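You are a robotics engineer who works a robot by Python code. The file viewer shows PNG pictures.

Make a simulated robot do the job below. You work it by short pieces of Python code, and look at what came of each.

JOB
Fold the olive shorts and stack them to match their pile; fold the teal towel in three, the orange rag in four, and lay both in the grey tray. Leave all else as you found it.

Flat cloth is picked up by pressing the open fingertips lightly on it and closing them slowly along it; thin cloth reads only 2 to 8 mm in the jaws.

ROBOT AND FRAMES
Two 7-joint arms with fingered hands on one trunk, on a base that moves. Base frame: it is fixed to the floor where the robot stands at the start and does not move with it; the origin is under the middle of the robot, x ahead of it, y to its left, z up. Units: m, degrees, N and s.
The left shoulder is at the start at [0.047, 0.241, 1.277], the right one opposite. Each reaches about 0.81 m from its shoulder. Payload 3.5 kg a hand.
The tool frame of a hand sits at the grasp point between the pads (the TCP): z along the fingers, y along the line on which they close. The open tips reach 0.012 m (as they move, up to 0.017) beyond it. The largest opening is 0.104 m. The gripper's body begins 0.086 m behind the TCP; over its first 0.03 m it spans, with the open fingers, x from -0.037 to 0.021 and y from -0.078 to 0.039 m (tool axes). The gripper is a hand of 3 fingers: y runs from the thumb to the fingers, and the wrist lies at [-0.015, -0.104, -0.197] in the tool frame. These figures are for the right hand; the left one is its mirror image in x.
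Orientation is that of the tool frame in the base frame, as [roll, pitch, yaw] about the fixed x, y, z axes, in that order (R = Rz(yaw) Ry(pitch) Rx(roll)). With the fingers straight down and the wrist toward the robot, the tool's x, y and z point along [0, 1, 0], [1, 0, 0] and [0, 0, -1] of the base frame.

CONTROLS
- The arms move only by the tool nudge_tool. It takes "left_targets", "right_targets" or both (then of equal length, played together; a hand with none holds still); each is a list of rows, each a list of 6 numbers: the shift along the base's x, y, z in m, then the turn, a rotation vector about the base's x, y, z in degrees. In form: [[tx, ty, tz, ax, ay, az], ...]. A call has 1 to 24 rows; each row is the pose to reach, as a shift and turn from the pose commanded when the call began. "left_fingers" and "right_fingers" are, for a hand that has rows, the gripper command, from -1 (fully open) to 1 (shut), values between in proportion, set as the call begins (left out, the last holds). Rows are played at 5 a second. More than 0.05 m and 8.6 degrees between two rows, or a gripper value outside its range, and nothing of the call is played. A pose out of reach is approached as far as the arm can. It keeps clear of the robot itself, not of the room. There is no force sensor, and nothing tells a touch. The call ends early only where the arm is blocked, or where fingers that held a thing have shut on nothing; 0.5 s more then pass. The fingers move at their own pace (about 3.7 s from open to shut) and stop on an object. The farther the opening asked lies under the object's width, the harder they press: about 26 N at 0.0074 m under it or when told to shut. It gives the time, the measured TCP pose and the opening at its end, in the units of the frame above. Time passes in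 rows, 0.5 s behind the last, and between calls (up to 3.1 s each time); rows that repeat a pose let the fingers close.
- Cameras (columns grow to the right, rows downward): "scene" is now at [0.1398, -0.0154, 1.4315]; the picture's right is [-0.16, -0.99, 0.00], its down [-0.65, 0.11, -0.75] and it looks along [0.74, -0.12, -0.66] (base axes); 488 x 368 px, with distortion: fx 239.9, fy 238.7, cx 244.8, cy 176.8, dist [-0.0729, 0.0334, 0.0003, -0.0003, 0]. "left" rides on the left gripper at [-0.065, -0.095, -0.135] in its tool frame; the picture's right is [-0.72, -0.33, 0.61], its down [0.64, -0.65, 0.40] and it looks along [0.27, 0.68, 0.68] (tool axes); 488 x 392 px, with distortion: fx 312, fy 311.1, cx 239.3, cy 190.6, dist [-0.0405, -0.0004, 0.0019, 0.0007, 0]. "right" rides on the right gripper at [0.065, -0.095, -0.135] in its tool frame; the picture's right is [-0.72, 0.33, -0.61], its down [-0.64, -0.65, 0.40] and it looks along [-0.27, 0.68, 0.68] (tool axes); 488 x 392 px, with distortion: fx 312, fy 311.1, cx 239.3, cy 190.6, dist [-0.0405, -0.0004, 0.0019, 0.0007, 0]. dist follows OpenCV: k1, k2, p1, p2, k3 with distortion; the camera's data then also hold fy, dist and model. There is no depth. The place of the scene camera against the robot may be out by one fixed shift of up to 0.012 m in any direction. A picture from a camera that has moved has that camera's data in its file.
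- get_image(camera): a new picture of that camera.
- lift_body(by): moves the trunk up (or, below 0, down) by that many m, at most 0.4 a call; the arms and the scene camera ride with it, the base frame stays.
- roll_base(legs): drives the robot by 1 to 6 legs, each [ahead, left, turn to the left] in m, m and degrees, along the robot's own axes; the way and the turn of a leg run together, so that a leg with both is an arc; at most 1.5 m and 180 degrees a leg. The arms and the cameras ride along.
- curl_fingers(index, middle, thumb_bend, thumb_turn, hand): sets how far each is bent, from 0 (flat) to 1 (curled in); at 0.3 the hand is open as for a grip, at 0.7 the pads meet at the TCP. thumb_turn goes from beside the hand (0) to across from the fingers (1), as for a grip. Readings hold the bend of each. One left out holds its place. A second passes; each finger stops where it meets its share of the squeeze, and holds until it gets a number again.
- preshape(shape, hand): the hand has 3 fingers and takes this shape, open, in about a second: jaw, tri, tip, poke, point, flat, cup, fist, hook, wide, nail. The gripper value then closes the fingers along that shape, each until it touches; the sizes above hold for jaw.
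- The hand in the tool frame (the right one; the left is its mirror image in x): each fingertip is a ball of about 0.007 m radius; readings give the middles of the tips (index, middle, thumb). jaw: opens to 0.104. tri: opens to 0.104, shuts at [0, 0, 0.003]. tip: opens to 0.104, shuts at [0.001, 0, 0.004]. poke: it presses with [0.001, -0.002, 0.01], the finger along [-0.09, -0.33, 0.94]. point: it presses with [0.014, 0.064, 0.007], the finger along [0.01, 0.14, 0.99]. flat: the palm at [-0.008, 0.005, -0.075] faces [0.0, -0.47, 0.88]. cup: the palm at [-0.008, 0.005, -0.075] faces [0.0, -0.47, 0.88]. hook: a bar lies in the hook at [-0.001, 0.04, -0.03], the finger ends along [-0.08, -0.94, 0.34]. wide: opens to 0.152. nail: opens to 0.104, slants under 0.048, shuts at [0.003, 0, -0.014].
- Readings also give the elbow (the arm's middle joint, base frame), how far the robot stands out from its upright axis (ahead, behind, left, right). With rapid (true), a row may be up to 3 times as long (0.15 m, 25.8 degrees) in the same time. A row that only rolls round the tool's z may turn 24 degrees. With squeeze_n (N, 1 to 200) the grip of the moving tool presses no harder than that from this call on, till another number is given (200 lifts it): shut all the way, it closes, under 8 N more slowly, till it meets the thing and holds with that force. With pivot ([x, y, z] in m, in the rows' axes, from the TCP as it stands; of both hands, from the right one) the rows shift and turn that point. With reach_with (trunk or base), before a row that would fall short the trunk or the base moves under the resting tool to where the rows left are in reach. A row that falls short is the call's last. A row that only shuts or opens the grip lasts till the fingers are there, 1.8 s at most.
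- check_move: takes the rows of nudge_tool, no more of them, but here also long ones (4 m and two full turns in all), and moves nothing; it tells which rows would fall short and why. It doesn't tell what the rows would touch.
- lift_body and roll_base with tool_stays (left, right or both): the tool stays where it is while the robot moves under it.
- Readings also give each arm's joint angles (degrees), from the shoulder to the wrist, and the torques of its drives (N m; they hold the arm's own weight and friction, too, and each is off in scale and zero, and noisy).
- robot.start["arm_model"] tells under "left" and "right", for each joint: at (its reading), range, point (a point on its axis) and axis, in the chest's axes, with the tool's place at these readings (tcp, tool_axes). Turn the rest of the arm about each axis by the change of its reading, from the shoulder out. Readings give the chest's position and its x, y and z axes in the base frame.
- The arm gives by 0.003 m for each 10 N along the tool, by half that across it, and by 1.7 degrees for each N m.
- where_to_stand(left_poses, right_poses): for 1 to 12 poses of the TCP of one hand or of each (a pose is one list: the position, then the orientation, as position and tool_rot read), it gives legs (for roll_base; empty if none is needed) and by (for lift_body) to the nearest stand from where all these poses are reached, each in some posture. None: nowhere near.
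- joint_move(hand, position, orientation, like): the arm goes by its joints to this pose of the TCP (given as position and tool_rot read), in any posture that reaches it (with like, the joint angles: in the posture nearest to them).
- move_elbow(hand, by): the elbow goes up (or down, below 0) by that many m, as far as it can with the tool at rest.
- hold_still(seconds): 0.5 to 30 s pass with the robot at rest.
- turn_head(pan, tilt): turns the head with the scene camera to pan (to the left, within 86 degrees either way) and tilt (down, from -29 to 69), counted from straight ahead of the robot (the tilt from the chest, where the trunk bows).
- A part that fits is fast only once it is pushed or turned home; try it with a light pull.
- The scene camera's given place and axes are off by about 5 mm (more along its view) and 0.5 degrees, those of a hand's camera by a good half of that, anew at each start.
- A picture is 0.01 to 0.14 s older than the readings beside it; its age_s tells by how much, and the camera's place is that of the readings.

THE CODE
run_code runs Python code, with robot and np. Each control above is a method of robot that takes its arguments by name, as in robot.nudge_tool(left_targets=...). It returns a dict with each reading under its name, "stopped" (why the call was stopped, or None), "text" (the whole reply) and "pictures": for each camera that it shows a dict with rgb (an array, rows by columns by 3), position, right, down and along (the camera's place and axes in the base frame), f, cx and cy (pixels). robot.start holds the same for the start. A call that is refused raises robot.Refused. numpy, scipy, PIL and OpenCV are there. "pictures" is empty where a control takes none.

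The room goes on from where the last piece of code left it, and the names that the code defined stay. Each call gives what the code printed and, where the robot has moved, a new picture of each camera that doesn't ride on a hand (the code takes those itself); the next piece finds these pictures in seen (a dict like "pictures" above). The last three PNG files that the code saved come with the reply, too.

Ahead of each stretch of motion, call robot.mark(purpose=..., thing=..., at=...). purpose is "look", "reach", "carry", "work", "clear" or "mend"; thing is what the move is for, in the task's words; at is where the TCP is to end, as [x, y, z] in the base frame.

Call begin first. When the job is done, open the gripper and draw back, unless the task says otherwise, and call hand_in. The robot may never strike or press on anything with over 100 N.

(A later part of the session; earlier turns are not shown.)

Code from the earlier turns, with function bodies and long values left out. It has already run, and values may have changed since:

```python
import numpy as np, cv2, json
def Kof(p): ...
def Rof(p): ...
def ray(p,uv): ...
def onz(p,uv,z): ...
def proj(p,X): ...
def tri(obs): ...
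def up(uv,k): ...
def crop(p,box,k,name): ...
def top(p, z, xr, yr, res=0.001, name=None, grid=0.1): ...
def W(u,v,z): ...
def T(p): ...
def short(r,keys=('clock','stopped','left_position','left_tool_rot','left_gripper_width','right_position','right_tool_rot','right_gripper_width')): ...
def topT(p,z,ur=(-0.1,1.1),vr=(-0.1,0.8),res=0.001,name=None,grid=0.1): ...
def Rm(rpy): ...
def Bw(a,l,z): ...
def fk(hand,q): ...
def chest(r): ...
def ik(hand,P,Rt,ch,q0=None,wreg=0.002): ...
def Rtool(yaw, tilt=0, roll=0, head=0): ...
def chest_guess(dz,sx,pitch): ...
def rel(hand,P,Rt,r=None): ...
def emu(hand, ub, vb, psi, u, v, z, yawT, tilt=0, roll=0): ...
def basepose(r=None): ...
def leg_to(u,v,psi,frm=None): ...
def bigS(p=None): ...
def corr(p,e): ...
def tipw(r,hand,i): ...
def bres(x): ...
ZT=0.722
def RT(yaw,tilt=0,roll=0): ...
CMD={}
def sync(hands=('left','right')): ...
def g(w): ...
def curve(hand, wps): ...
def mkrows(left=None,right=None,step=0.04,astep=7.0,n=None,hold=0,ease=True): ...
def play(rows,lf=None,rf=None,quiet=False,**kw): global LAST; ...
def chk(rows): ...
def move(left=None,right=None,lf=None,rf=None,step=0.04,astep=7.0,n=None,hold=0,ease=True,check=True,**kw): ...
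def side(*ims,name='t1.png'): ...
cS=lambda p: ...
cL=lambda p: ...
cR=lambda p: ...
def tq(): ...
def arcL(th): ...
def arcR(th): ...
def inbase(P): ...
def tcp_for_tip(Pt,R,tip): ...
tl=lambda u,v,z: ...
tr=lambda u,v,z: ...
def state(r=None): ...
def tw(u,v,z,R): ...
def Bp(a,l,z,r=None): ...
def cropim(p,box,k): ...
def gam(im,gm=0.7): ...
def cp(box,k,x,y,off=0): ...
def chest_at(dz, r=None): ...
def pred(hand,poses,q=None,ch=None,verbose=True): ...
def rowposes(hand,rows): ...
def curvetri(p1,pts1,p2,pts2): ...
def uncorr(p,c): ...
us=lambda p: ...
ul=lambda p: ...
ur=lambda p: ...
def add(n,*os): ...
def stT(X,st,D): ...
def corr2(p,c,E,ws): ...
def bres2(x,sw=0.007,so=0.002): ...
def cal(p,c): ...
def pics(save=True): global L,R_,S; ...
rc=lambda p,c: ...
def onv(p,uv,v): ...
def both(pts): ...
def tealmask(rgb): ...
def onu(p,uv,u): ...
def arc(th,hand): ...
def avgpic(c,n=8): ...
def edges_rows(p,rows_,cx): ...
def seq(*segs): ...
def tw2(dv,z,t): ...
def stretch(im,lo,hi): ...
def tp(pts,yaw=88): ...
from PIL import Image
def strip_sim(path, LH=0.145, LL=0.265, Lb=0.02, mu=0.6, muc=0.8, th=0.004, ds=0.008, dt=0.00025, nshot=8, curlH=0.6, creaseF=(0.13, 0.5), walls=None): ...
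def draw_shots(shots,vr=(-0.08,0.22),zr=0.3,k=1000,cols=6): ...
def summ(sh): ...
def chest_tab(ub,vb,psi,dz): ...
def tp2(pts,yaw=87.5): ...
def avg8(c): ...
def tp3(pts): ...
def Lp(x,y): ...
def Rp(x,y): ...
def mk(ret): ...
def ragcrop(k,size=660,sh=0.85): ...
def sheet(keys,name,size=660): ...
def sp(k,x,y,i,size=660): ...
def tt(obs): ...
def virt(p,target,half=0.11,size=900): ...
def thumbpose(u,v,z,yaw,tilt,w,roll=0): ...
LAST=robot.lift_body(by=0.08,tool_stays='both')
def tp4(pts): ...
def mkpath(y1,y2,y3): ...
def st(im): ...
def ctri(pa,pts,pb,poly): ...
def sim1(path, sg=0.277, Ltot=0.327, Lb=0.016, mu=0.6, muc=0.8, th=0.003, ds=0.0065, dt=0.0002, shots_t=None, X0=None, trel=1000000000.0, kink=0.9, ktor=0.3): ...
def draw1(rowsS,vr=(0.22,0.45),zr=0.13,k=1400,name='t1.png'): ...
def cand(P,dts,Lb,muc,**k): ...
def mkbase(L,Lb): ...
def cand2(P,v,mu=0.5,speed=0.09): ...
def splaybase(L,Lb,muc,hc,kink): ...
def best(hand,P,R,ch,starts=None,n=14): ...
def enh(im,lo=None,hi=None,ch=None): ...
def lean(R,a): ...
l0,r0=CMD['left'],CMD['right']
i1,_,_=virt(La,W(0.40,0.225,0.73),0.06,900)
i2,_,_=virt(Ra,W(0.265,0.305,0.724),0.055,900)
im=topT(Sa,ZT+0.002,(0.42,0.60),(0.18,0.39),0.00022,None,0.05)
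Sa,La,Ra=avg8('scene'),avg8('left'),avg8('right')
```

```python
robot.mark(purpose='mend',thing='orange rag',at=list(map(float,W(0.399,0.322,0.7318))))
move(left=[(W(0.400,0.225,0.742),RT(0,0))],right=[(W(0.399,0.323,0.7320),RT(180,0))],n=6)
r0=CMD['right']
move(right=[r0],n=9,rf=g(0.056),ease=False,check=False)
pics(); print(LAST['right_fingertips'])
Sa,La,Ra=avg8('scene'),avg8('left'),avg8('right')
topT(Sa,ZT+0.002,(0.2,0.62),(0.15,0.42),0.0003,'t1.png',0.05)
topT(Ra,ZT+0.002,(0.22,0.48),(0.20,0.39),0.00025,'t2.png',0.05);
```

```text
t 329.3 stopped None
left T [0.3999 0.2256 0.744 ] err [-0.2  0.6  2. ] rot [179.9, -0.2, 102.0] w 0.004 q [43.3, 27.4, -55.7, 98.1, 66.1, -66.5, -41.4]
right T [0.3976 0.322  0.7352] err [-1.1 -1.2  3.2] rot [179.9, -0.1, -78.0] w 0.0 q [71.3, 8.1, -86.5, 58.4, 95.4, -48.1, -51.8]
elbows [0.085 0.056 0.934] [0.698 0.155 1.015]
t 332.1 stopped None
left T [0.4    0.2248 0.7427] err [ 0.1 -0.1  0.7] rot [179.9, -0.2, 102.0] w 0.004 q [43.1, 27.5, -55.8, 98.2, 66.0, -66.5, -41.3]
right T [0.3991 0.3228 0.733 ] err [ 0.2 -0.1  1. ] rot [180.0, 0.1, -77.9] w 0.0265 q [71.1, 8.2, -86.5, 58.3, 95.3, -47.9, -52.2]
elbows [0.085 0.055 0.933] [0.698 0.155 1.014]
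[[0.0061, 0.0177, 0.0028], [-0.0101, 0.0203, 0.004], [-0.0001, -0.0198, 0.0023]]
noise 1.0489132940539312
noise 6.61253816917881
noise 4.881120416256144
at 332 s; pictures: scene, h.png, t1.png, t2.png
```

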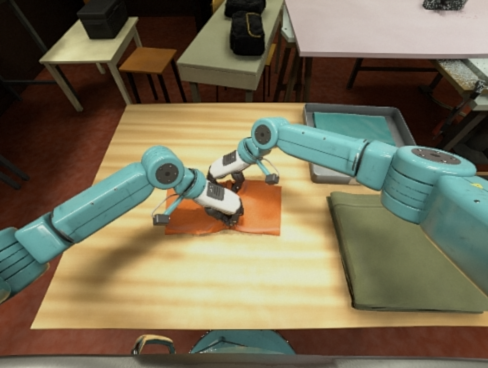

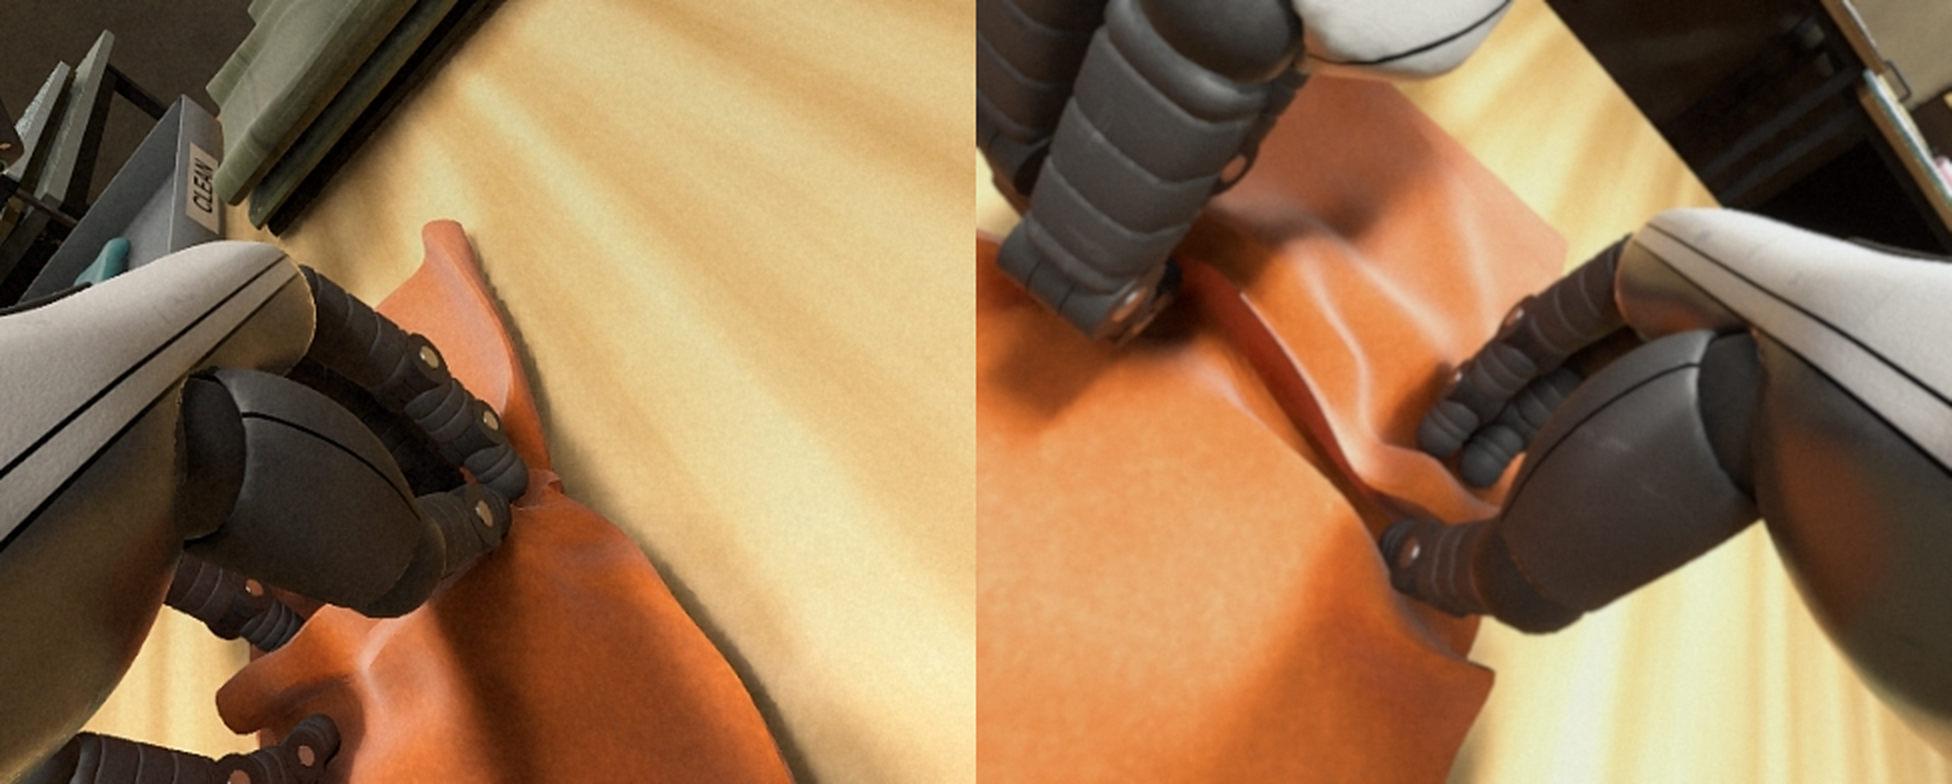

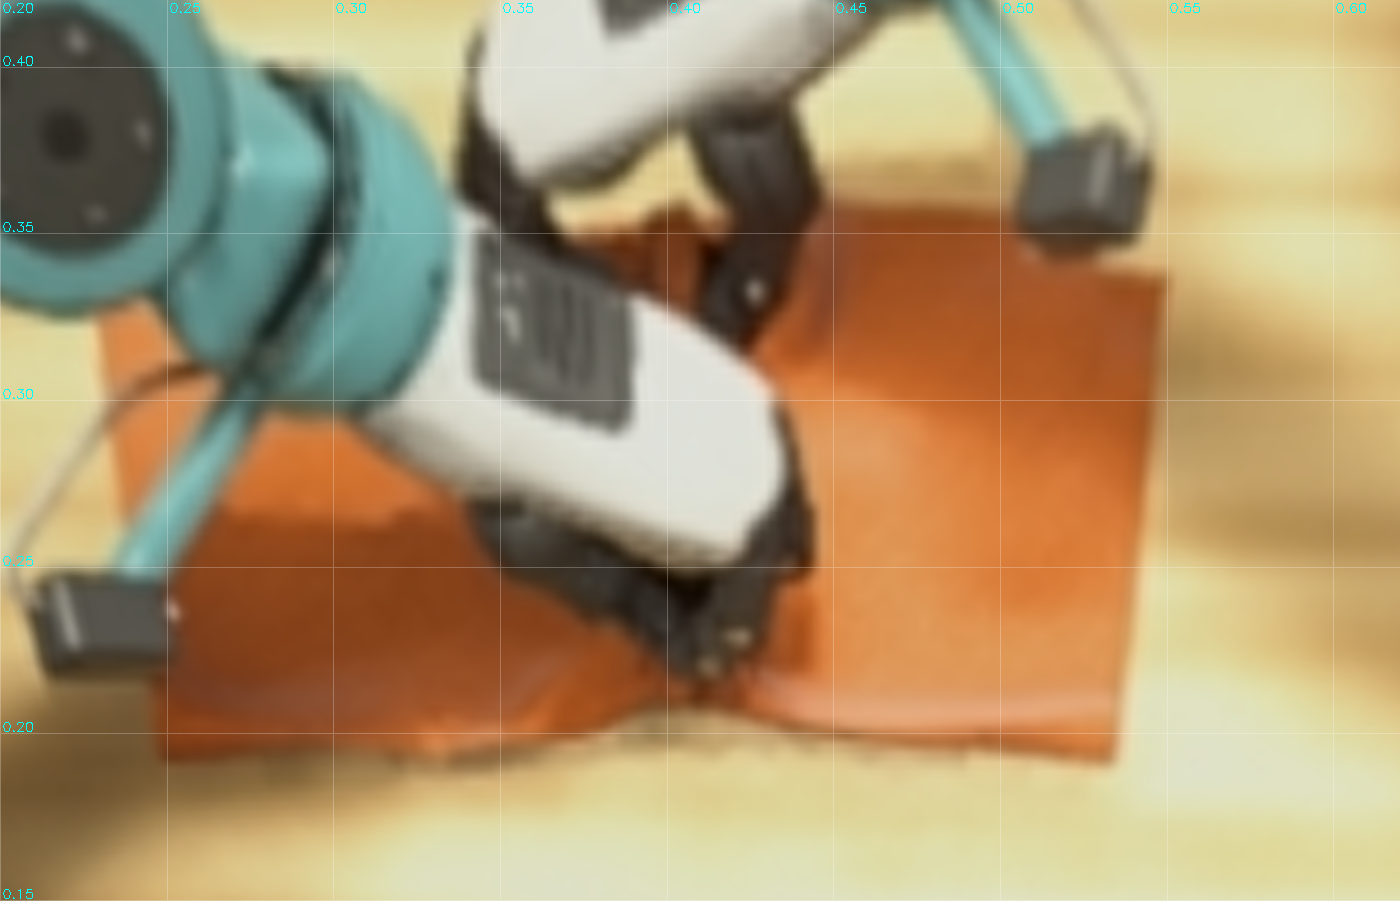

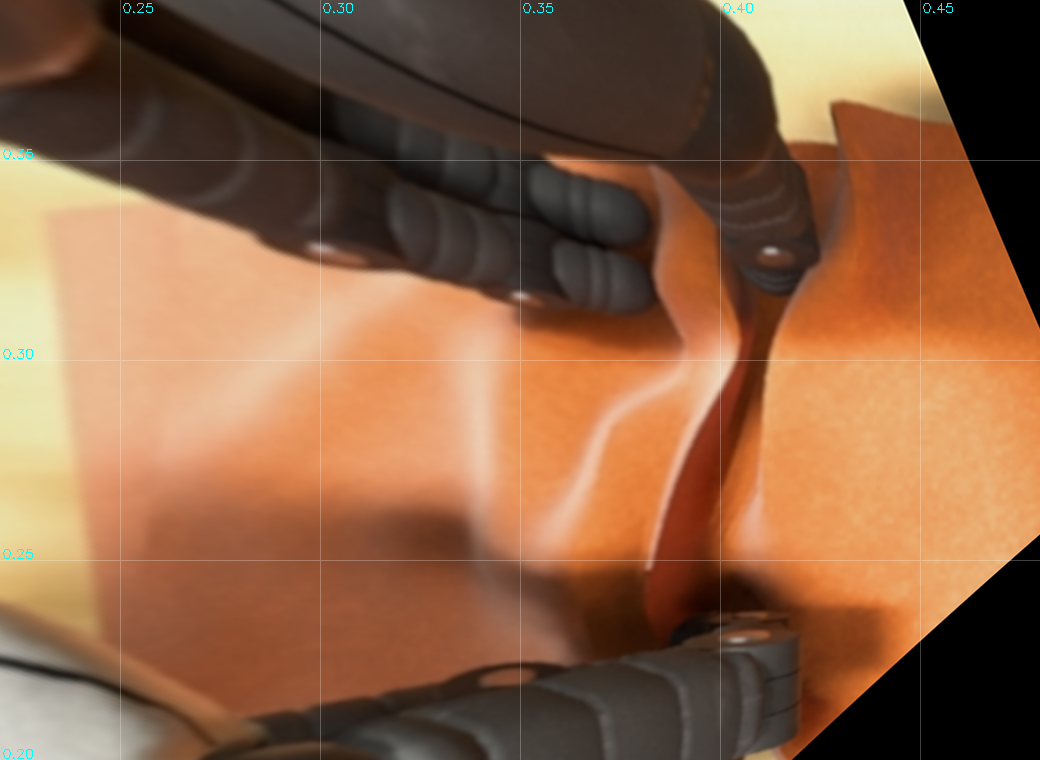

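```python
r0=CMD['right']
move(right=[(r0[0]+[0,0,0.0012],r0[1])],n=6,rf=g(0.066),ease=False,check=False)
pics(); print(LAST['right_fingertips'])
Sa,La,Ra=avg8('scene'),avg8('left'),avg8('right')
topT(Sa,ZT+0.002,(0.2,0.62),(0.15,0.42),0.0003,'t1.png',0.05)
topT(Ra,ZT+0.002,(0.22,0.48),(0.20,0.39),0.00025,'t2.png',0.05);
```

```text
t 334.4 stopped None
left T [0.4    0.2248 0.7426] err [ 0.1 -0.1  0.6] rot [179.9, -0.2, 102.0] w 0.004 q [43.1, 27.5, -55.8, 98.2, 66.0, -66.5, -41.3]
right T [0.3994 0.3229 0.7336] err [ 0.4 -0.   0.4] rot [180.0, 0.1, -77.9] w 0.037 q [71.2, 8.3, -86.4, 58.4, 95.3, -48.0, -52.1]
elbows [0.085 0.055 0.933] [0.699 0.155 1.014]
[[0.0058, 0.025, 0.0044], [-0.0108, 0.0253, 0.0046], [0.0, -0.0245, 0.0025]]
noise 1.0487431947934012
noise 6.263243971605162
noise 1.9944915225049054
at 334 s; pictures: scene, h.png, t1.png, t2.png
```

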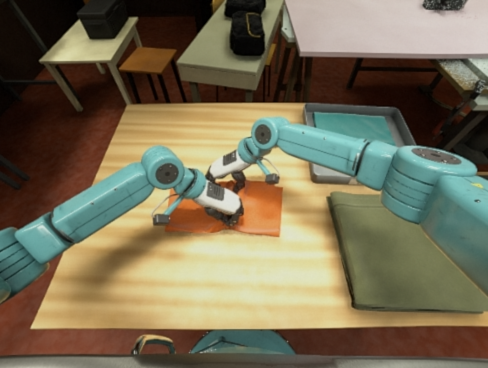

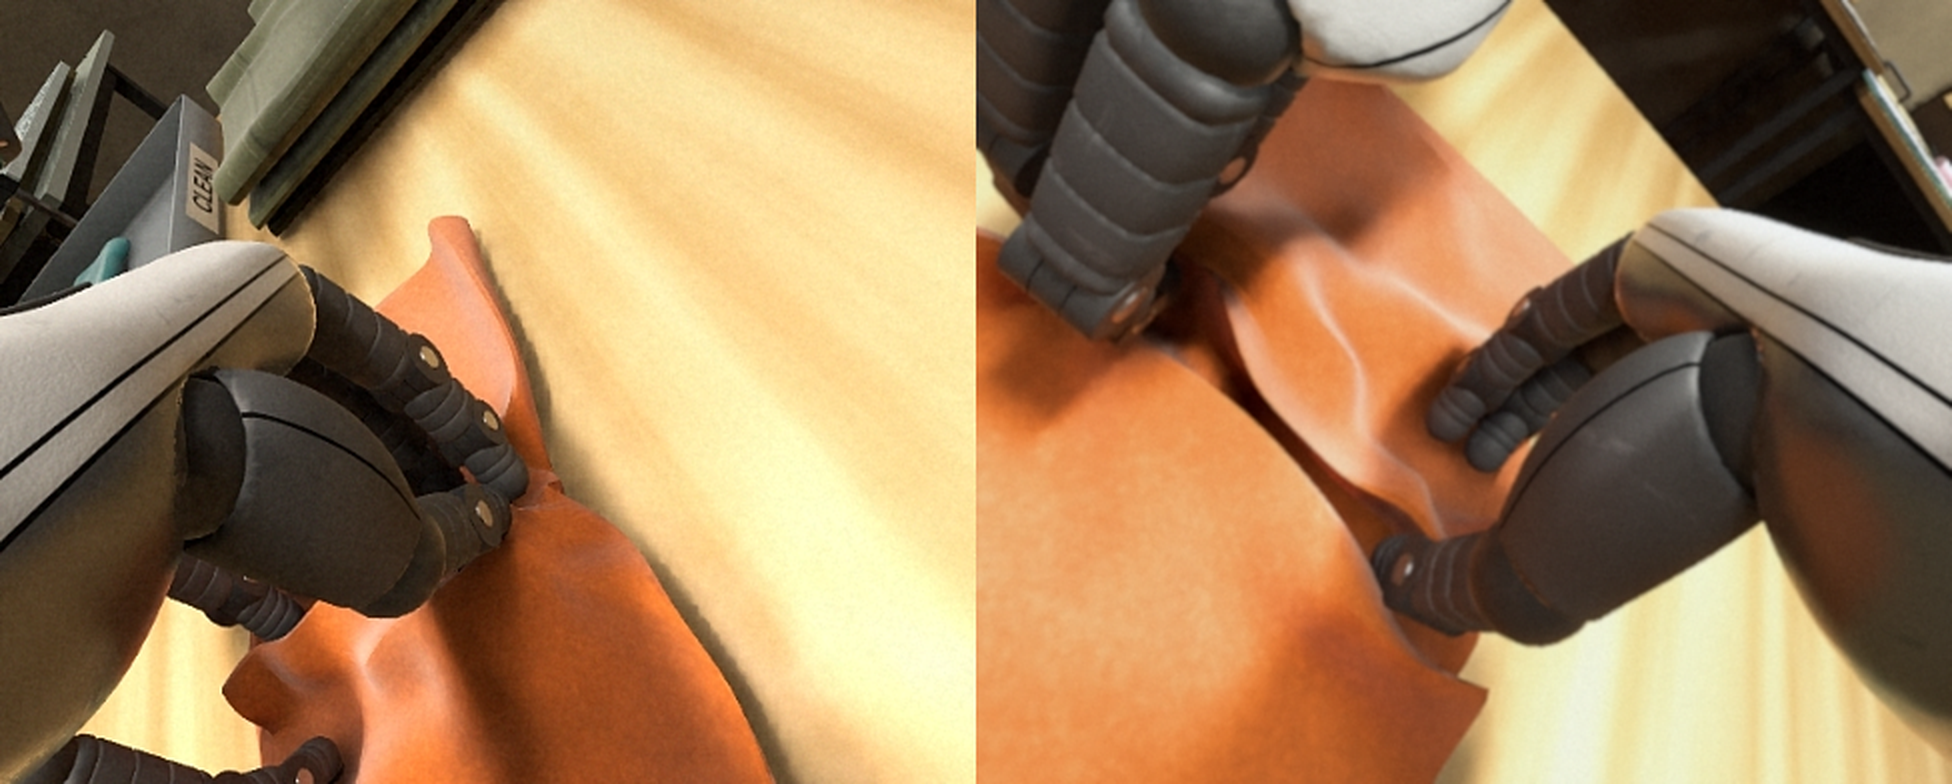

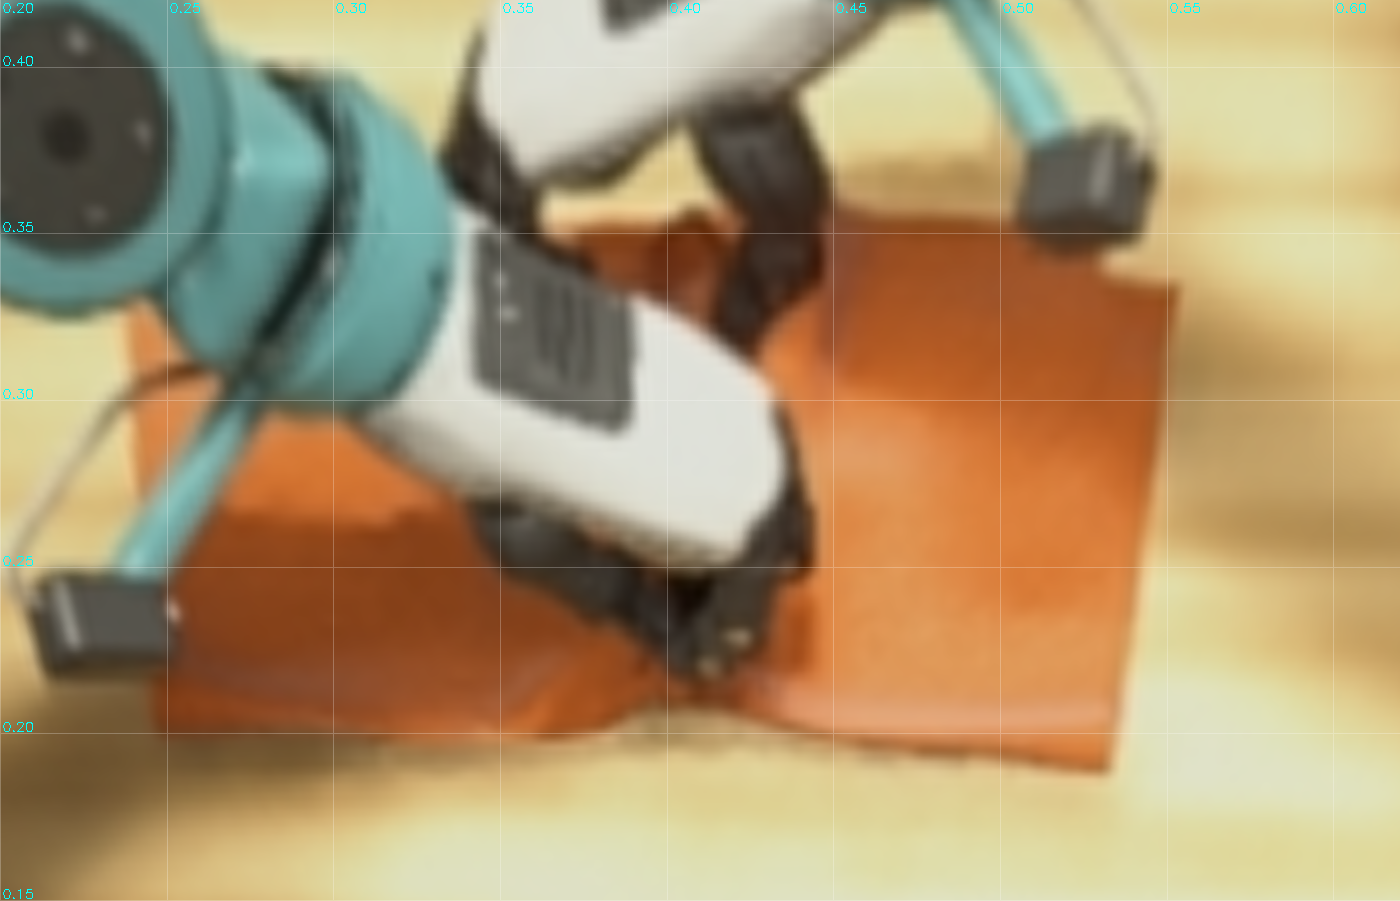

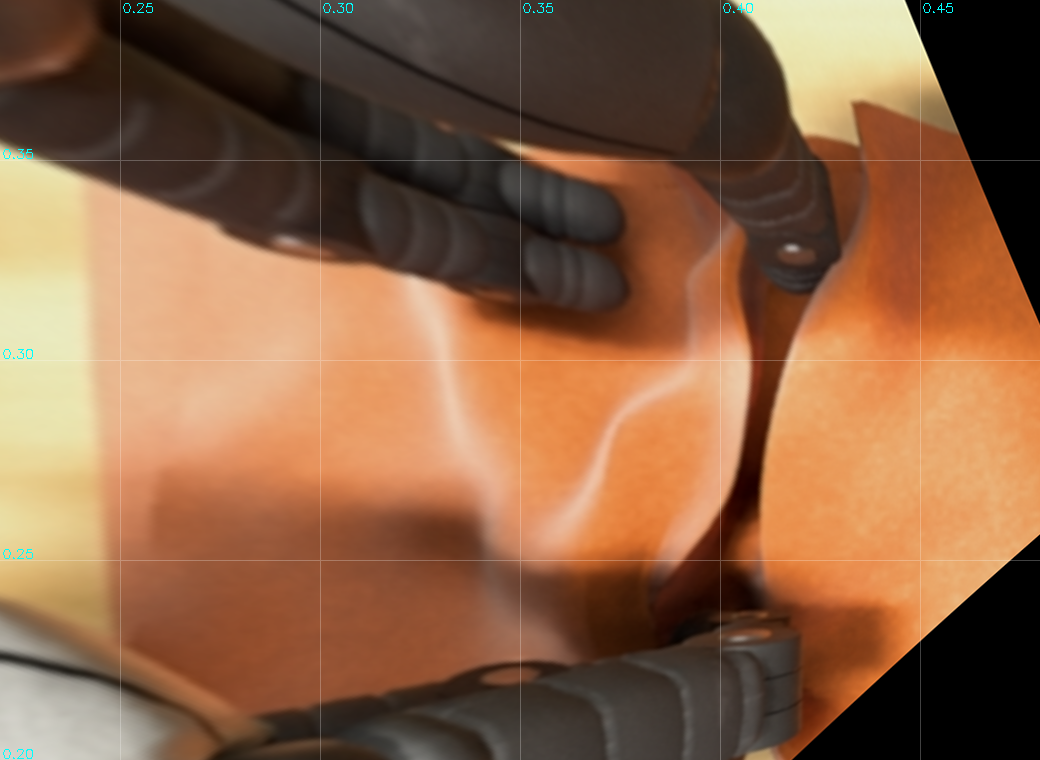

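```python
l0,r0=CMD['left'],CMD['right']
rows=seq(dict(left=[(l0[0]+[0,0,0.002],l0[1])],right=[(r0[0]+[0,0,0.012],r0[1])],n=4,ease=False),
         dict(left=[(W(0.398,0.224,ZT+0.06),RT(6,0)),(W(0.33,0.21,ZT+0.075),RT(48,3)),(W(0.270,0.207,ZT+0.045),RT(90,5))],
              right=[(W(0.401,0.321,ZT+0.06),RT(174,0)),(W(0.475,0.275,ZT+0.075),RT(132,3)),(W(0.512,0.202,ZT+0.045),RT(85,5))],step=0.03,astep=7.5))
t=chk(rows); a=pred('left',rowposes('left',rows)); b=pred('right',rowposes('right',rows))
if 'every row' in t:
    robot.mark(purpose='mend',thing='orange rag',at=list(map(float,W(0.512,0.202,0.7335))))
    play(rows,lf=g(0.032),rf=g(0.034)); pics()
    Sa,La,Ra=avg8('scene'),avg8('left'),avg8('right')
    topT(Sa,ZT+0.002,(0.18,0.62),(0.13,0.40),0.0003,'t1.png',0.05)
    a=topT(La,ZT+0.004,(0.2,0.6),(0.14,0.38),0.00042,None,0.05)
    b=topT(Ra,ZT+0.004,(0.2,0.6),(0.14,0.38),0.00042,None,0.05)
    side(a,b,name='t2.png')
```

```text
20 rows: every row is in reach
left fingertips at the last pose, as now bent (base frame): [[0.891, -0.608, 0.765], [0.873, -0.611, 0.764], [0.884, -0.618, 0.768]]
right fingertips at the last pose, as now bent (base frame): [[1.113, -0.546, 0.765], [1.129, -0.543, 0.765], [1.124, -0.594, 0.762]]
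left end q [  5.  30. -33. 132.  -6. -79.  44.] maxerr 0.0 elbow end [ 0.066 -0.11   0.886] lowest [ 0.066 -0.11   0.886]
right end q [  44.   27.  -80.  124.   -4. -100.   85.] maxerr 0.0 elbow end [0.793 0.05  0.925] lowest [0.793 0.05  0.925]
!! clock: 335.3
left_position: [1.0069, -0.5716, 0.7437]
left_tool_rot: [179.9, -0.1, 102.0]
left_gripper_width: 0.0317
left_shape: jaw
left_bend: [0.58, 0.58, 0.57, 1.0]
left_fingertips: [[-0.0061, 0.0238, 0.0041], [0.0108, 0.023, 0.0043], [-0.0005, -0.0252, 0.0032]]
left_joint angles: [43.2, 27.5, -55.7, 98.4, 66.1, -66.6, -41.2]
left_joint torques: [10.27, 0.65, 4.2, 3.43, 0.26, 0.46, -0.02]
left_elbow: [0.734, -0.804, 0.934]
right_position: [0.9855, -0.4759, 0.7429]
right_tool_rot: [-179.9, 0.0, -78.0]
right_gripper_width: 0.0328
right_shape: jaw
right_bend: [0.57, 0.57, 0.57, 1.0]
right_fing
t 335.3 stopped stopped in row 4 (right hand): the held thing left the tool; the commanded pose is now the measured one
left T [0.4    0.225  0.7437] err [123.2  45.  -23.3] rot [179.9, -0.1, 102.0] w 0.0317 q [43.2, 27.5, -55.7, 98.4, 66.1, -66.6, -41.2]
right T [0.3993 0.323  0.7429] err [-135.7   94.5  -24.1] rot [-179.9, 0.0, -78.0] w 0.0328 q [72.1, 8.9, -86.4, 60.2, 94.8, -48.6, -50.3]
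elbows [0.084 0.055 0.934] [0.703 0.157 1.018]
noise 1.0488869852196718
noise 6.949502606948023
noise 3.4743963855671636
at 335 s; pictures: scene, h.png, t1.png, t2.png
```

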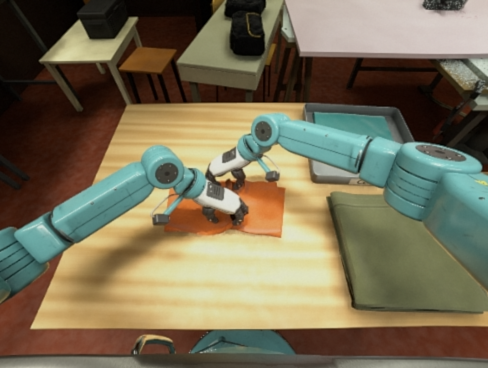

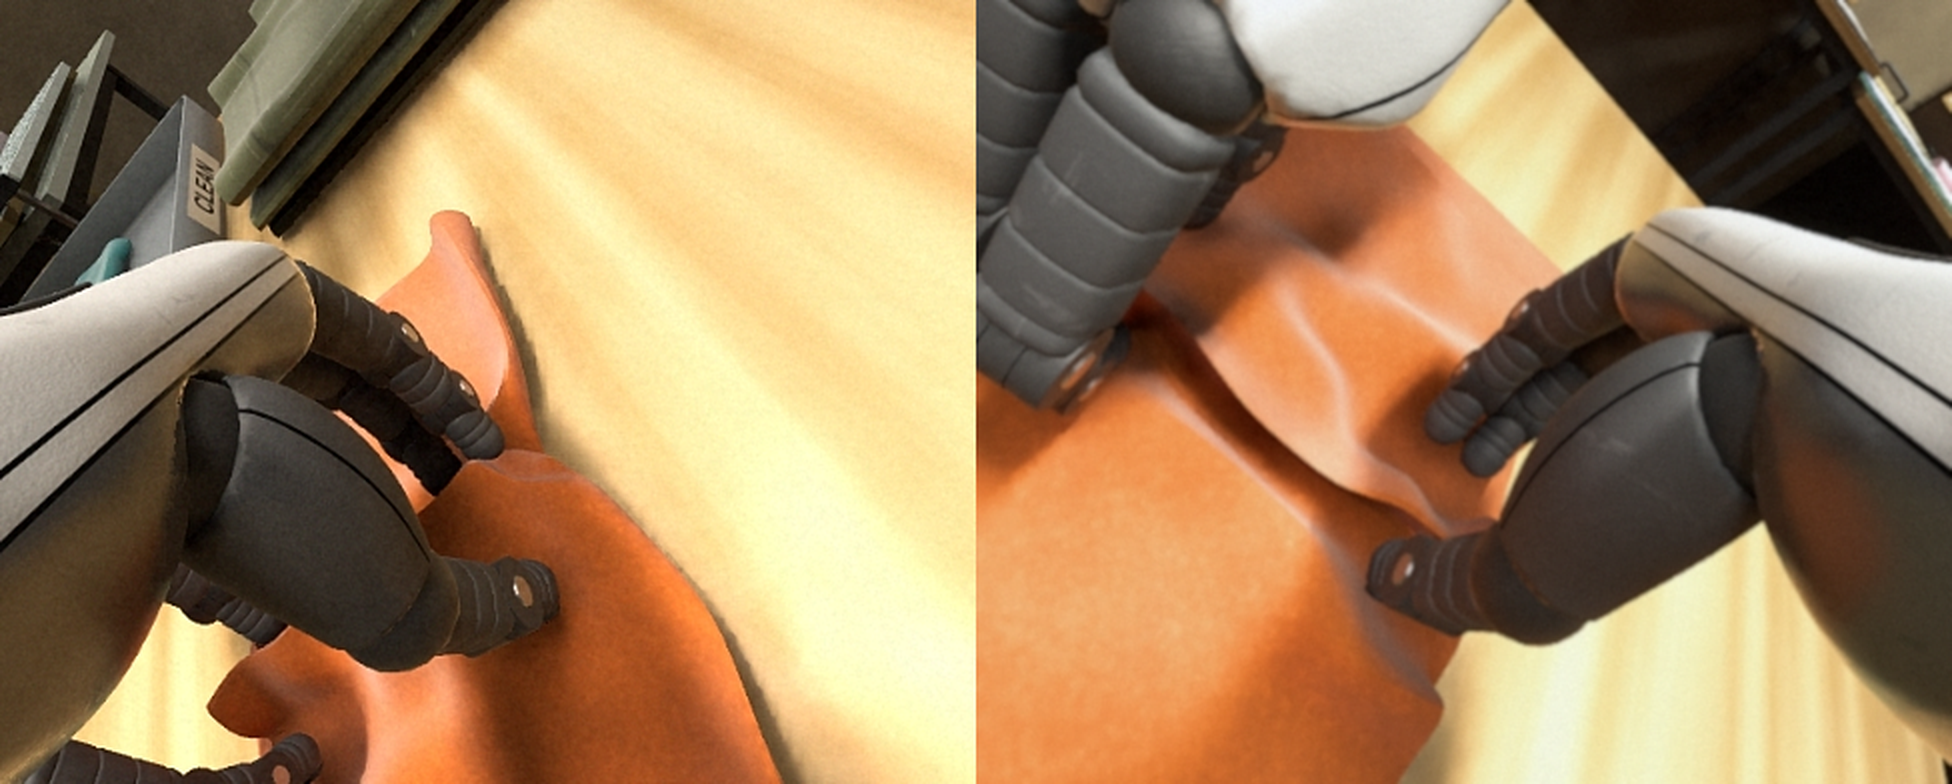

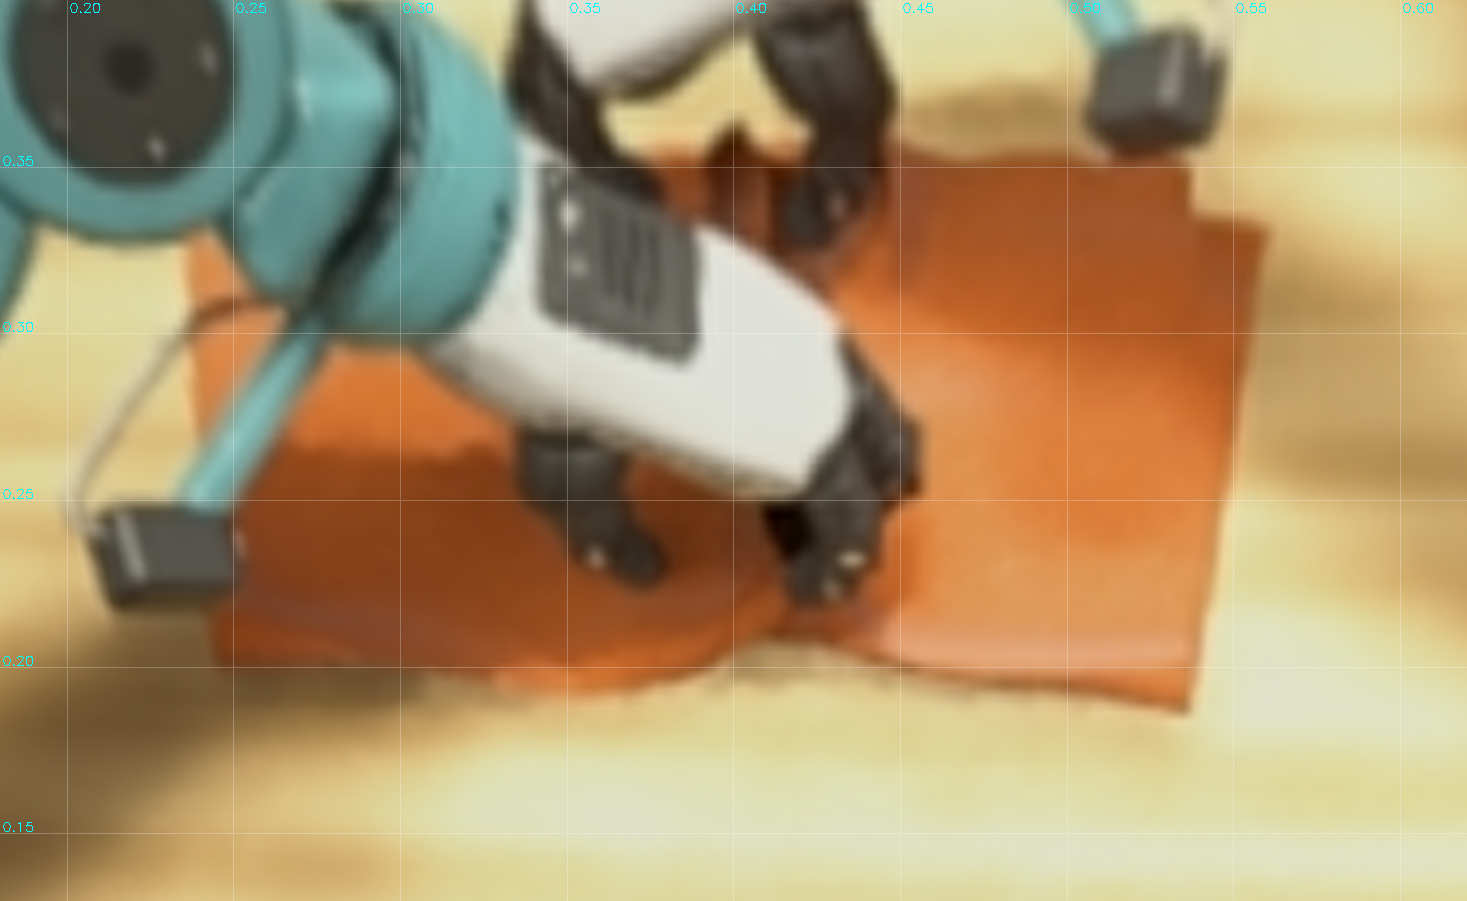

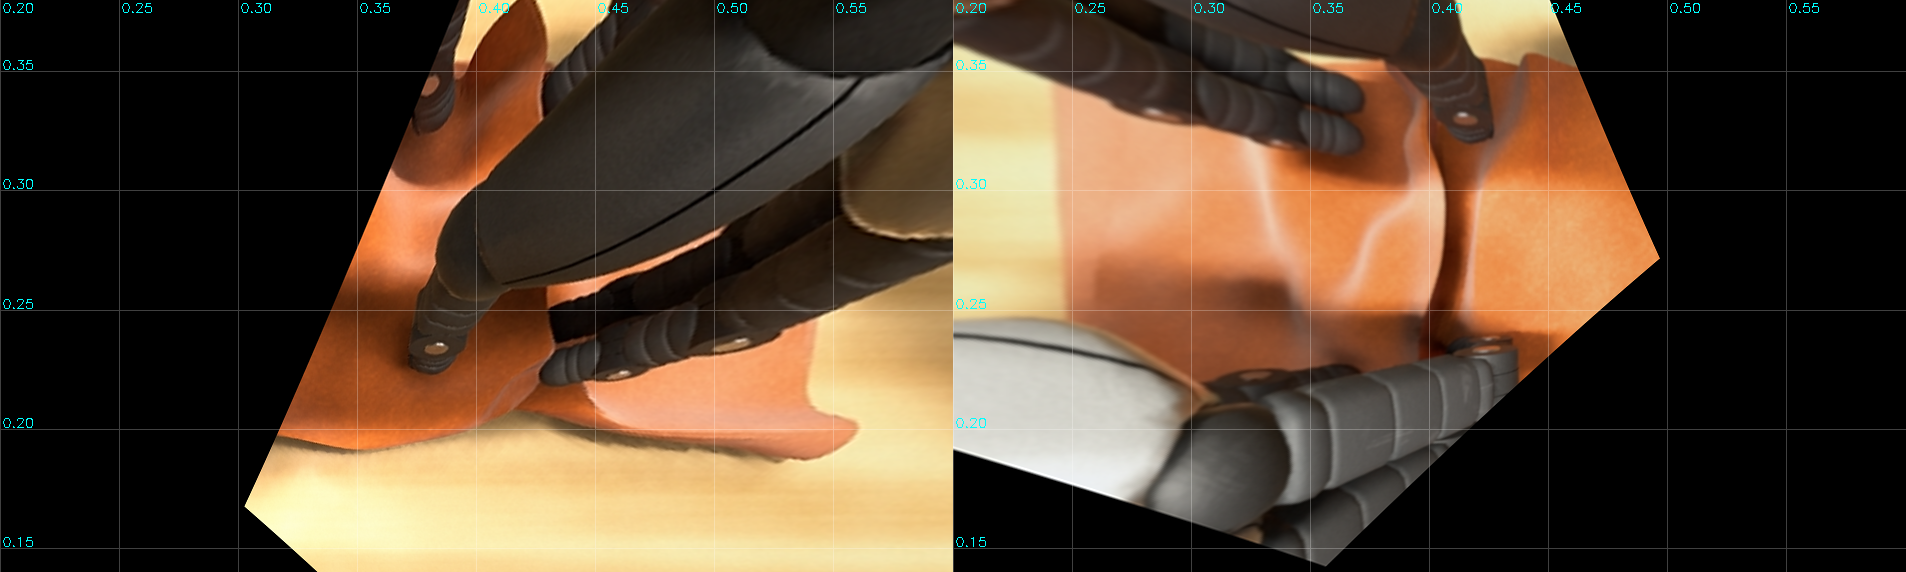

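```python
sync(('left','right'))
rows=mkrows(left=[(W(0.398,0.224,ZT+0.06),RT(6,0)),(W(0.33,0.21,ZT+0.075),RT(48,3)),(W(0.270,0.208,ZT+0.045),RT(88,5))],
              right=[(W(0.401,0.321,ZT+0.06),RT(174,0)),(W(0.475,0.275,ZT+0.075),RT(132,3)),(W(0.513,0.201,ZT+0.045),RT(84,5))],step=0.03,astep=7.5)
t=chk(rows)
if 'every row' in t:
    play(rows); pics()
    Sa,La,Ra=avg8('scene'),avg8('left'),avg8('right')
    topT(Sa,ZT+0.002,(0.18,0.62),(0.13,0.40),0.0003,'t1.png',0.05)
    a=topT(La,ZT+0.006,(0.2,0.6),(0.14,0.38),0.00042,None,0.05)
    b=topT(Ra,ZT+0.006,(0.2,0.6),(0.14,0.38),0.00042,None,0.05)
    side(a,b,name='t2.png')
```

```text
16 rows: every row is in reach
left fingertips at the last pose, as now bent (base frame): [[0.886, -0.592, 0.765], [0.869, -0.595, 0.765], [0.888, -0.64, 0.762]]
right fingertips at the last pose, as now bent (base frame): [[1.114, -0.548, 0.765], [1.131, -0.546, 0.765], [1.125, -0.596, 0.762]]
t 339.0 stopped None
left T [0.2701 0.2079 0.767 ] err [ 0.2 -0.1  0. ] rot [175.1, 0.0, -169.8] w 0.033 q [6.5, 32.3, -34.2, 132.4, -4.1, -78.3, 44.7]
right T [0.5128 0.2008 0.7674] err [-0.1 -0.3  0.4] rot [174.9, -0.2, -174.1] w 0.0336 q [48.3, 26.8, -85.3, 123.8, -1.5, -100.9, 90.5]
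elbows [ 0.055 -0.102  0.892] [0.795 0.067 0.937]
noise 1.0507605191747225
noise 7.630634887019104
noise 5.202916669411153
at 339 s; pictures: scene, h.png, t1.png, t2.png
```

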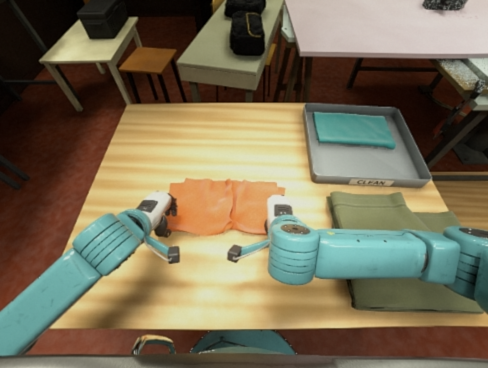

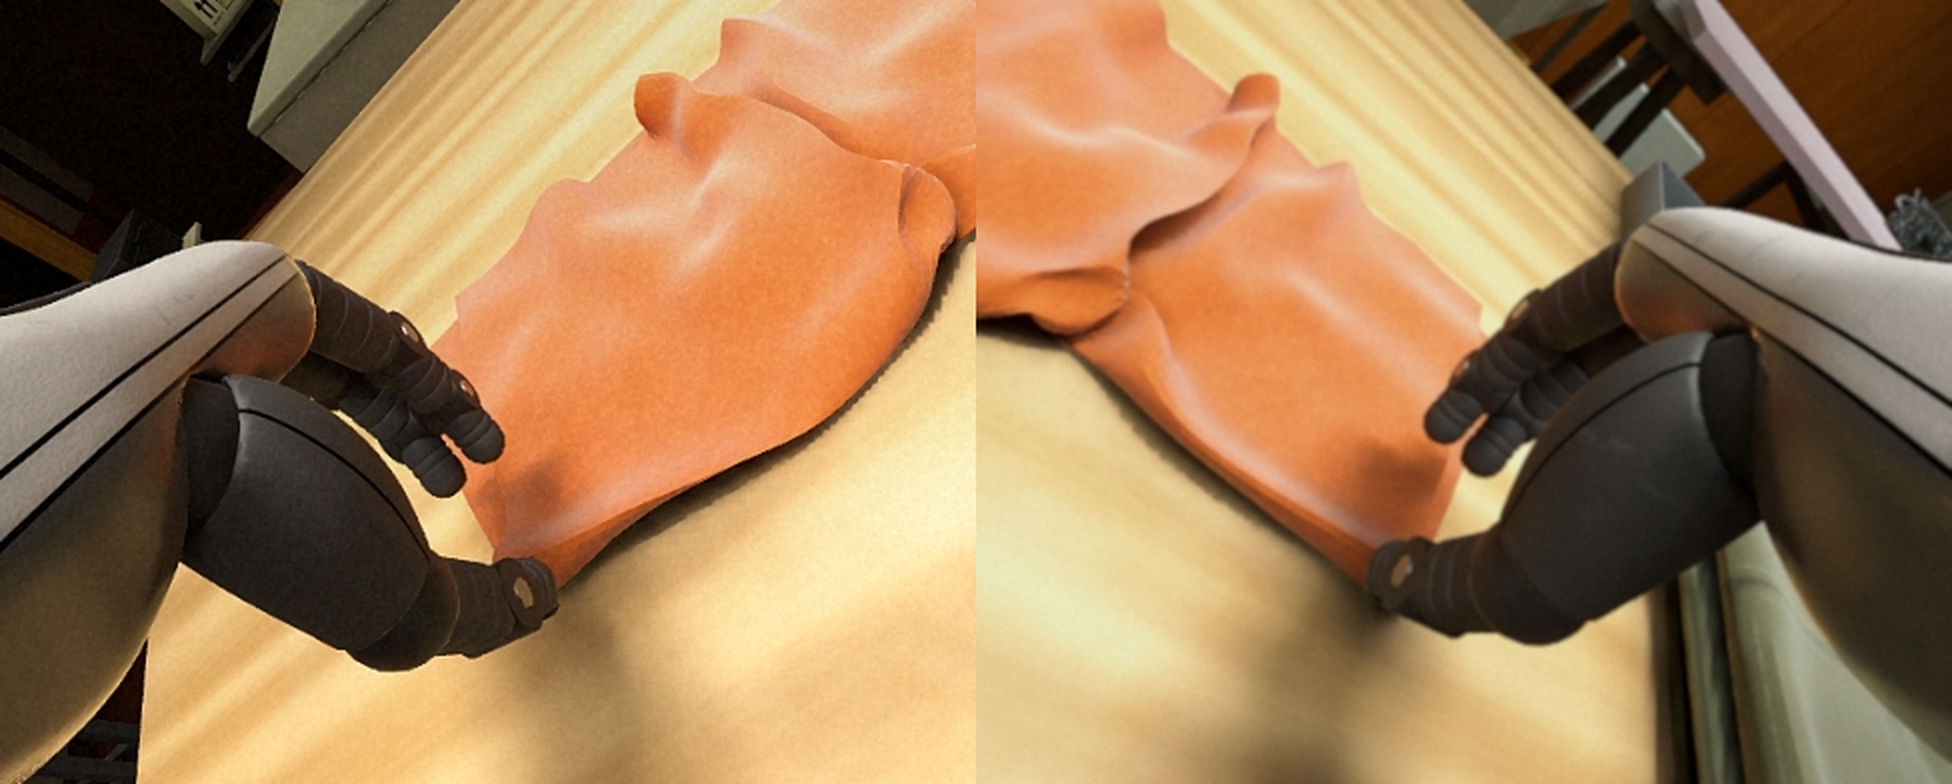

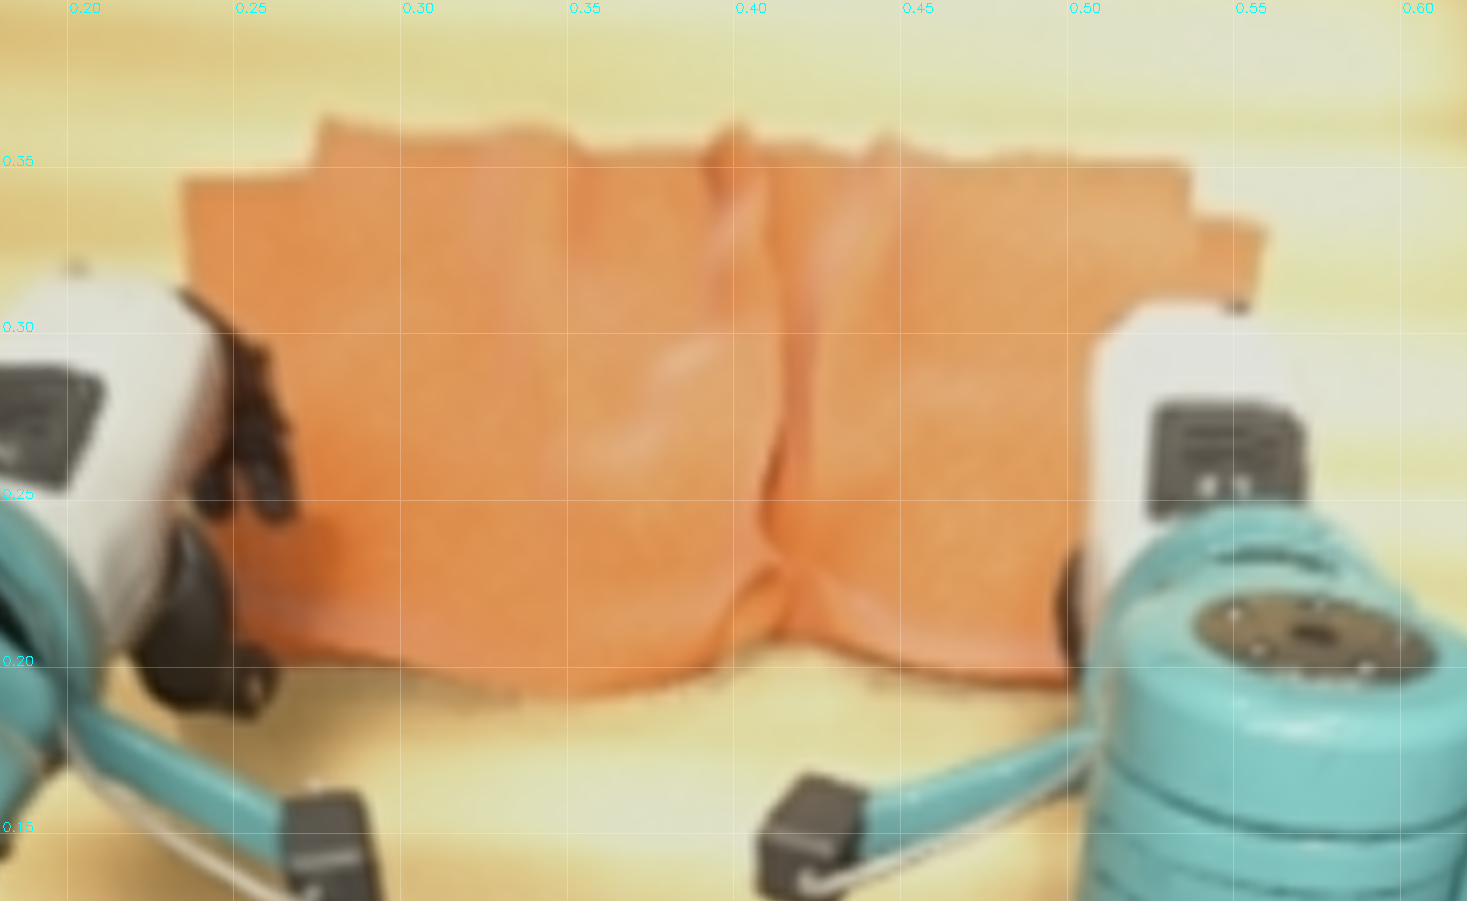

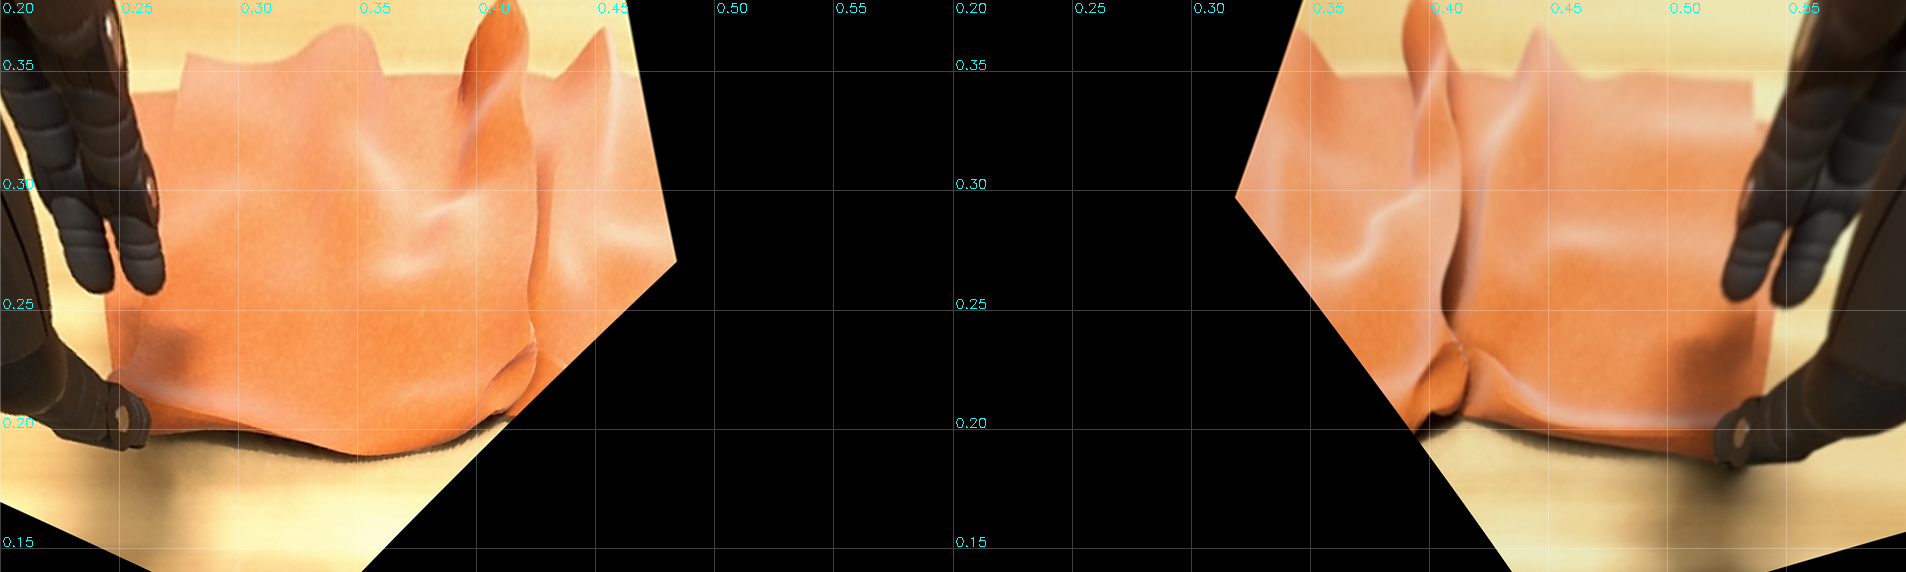

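```python
robot.mark(purpose='mend',thing='orange rag',at=list(map(float,W(0.512,0.198,0.7332))))
move(left=[(W(0.272,0.2075,0.7332),RT(88,5))],right=[(W(0.512,0.198,0.7332),RT(84,5))],n=4)
l0,r0=CMD['left'],CMD['right']
move(left=[l0],right=[r0],n=7,lf=1,rf=1,ease=False,check=False)
pics(); print(LAST['left_fingertips'],LAST['right_fingertips'])
La,Ra=avg8('left'),avg8('right')
i1,_,_=virt(La,W(0.28,0.21,0.73),0.05,900); i2,_,_=virt(Ra,W(0.505,0.2,0.73),0.05,900)
side(i1,i2,name='t3.png')
```

```text
t 340.2 stopped None
left T [0.272  0.2073 0.7349] err [ 0.1 -0.2  1.7] rot [175.0, 0.0, -169.8] w 0.0334 q [4.4, 31.5, -35.3, 126.9, -7.1, -71.9, 46.0]
right T [0.5118 0.1977 0.7342] err [-0.1 -0.3  1. ] rot [174.9, -0.2, -174.0] w 0.0337 q [45.5, 26.6, -87.2, 118.8, -5.0, -96.0, 92.0]
elbows [ 0.059 -0.112  0.89 ] [0.793 0.055 0.928]
t 343.5 stopped None
left T [0.2724 0.2077 0.7352] err [0.4 0.3 2. ] rot [174.9, 0.0, -169.8] w 0.0 q [4.4, 31.5, -35.3, 126.9, -7.2, -71.8, 46.0]
right T [0.5118 0.1977 0.7347] err [-0.1 -0.3  1.5] rot [174.8, -0.2, -174.0] w 0.0 q [45.5, 26.6, -87.1, 118.9, -5.1, -96.1, 92.0]
elbows [ 0.059 -0.112  0.889] [0.793 0.055 0.928]
[[-0.0064, 0.004, 0.0041], [0.0088, 0.0019, 0.0048], [-0.0012, -0.0091, 0.0034]] [[0.0063, 0.0027, 0.0039], [-0.0057, 0.004, 0.0058], [0.0008, -0.0109, 0.0042]]
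noise 3.7515201545004224
noise 1.8498918116175551
at 344 s; pictures: scene, h.png, t3.png
```

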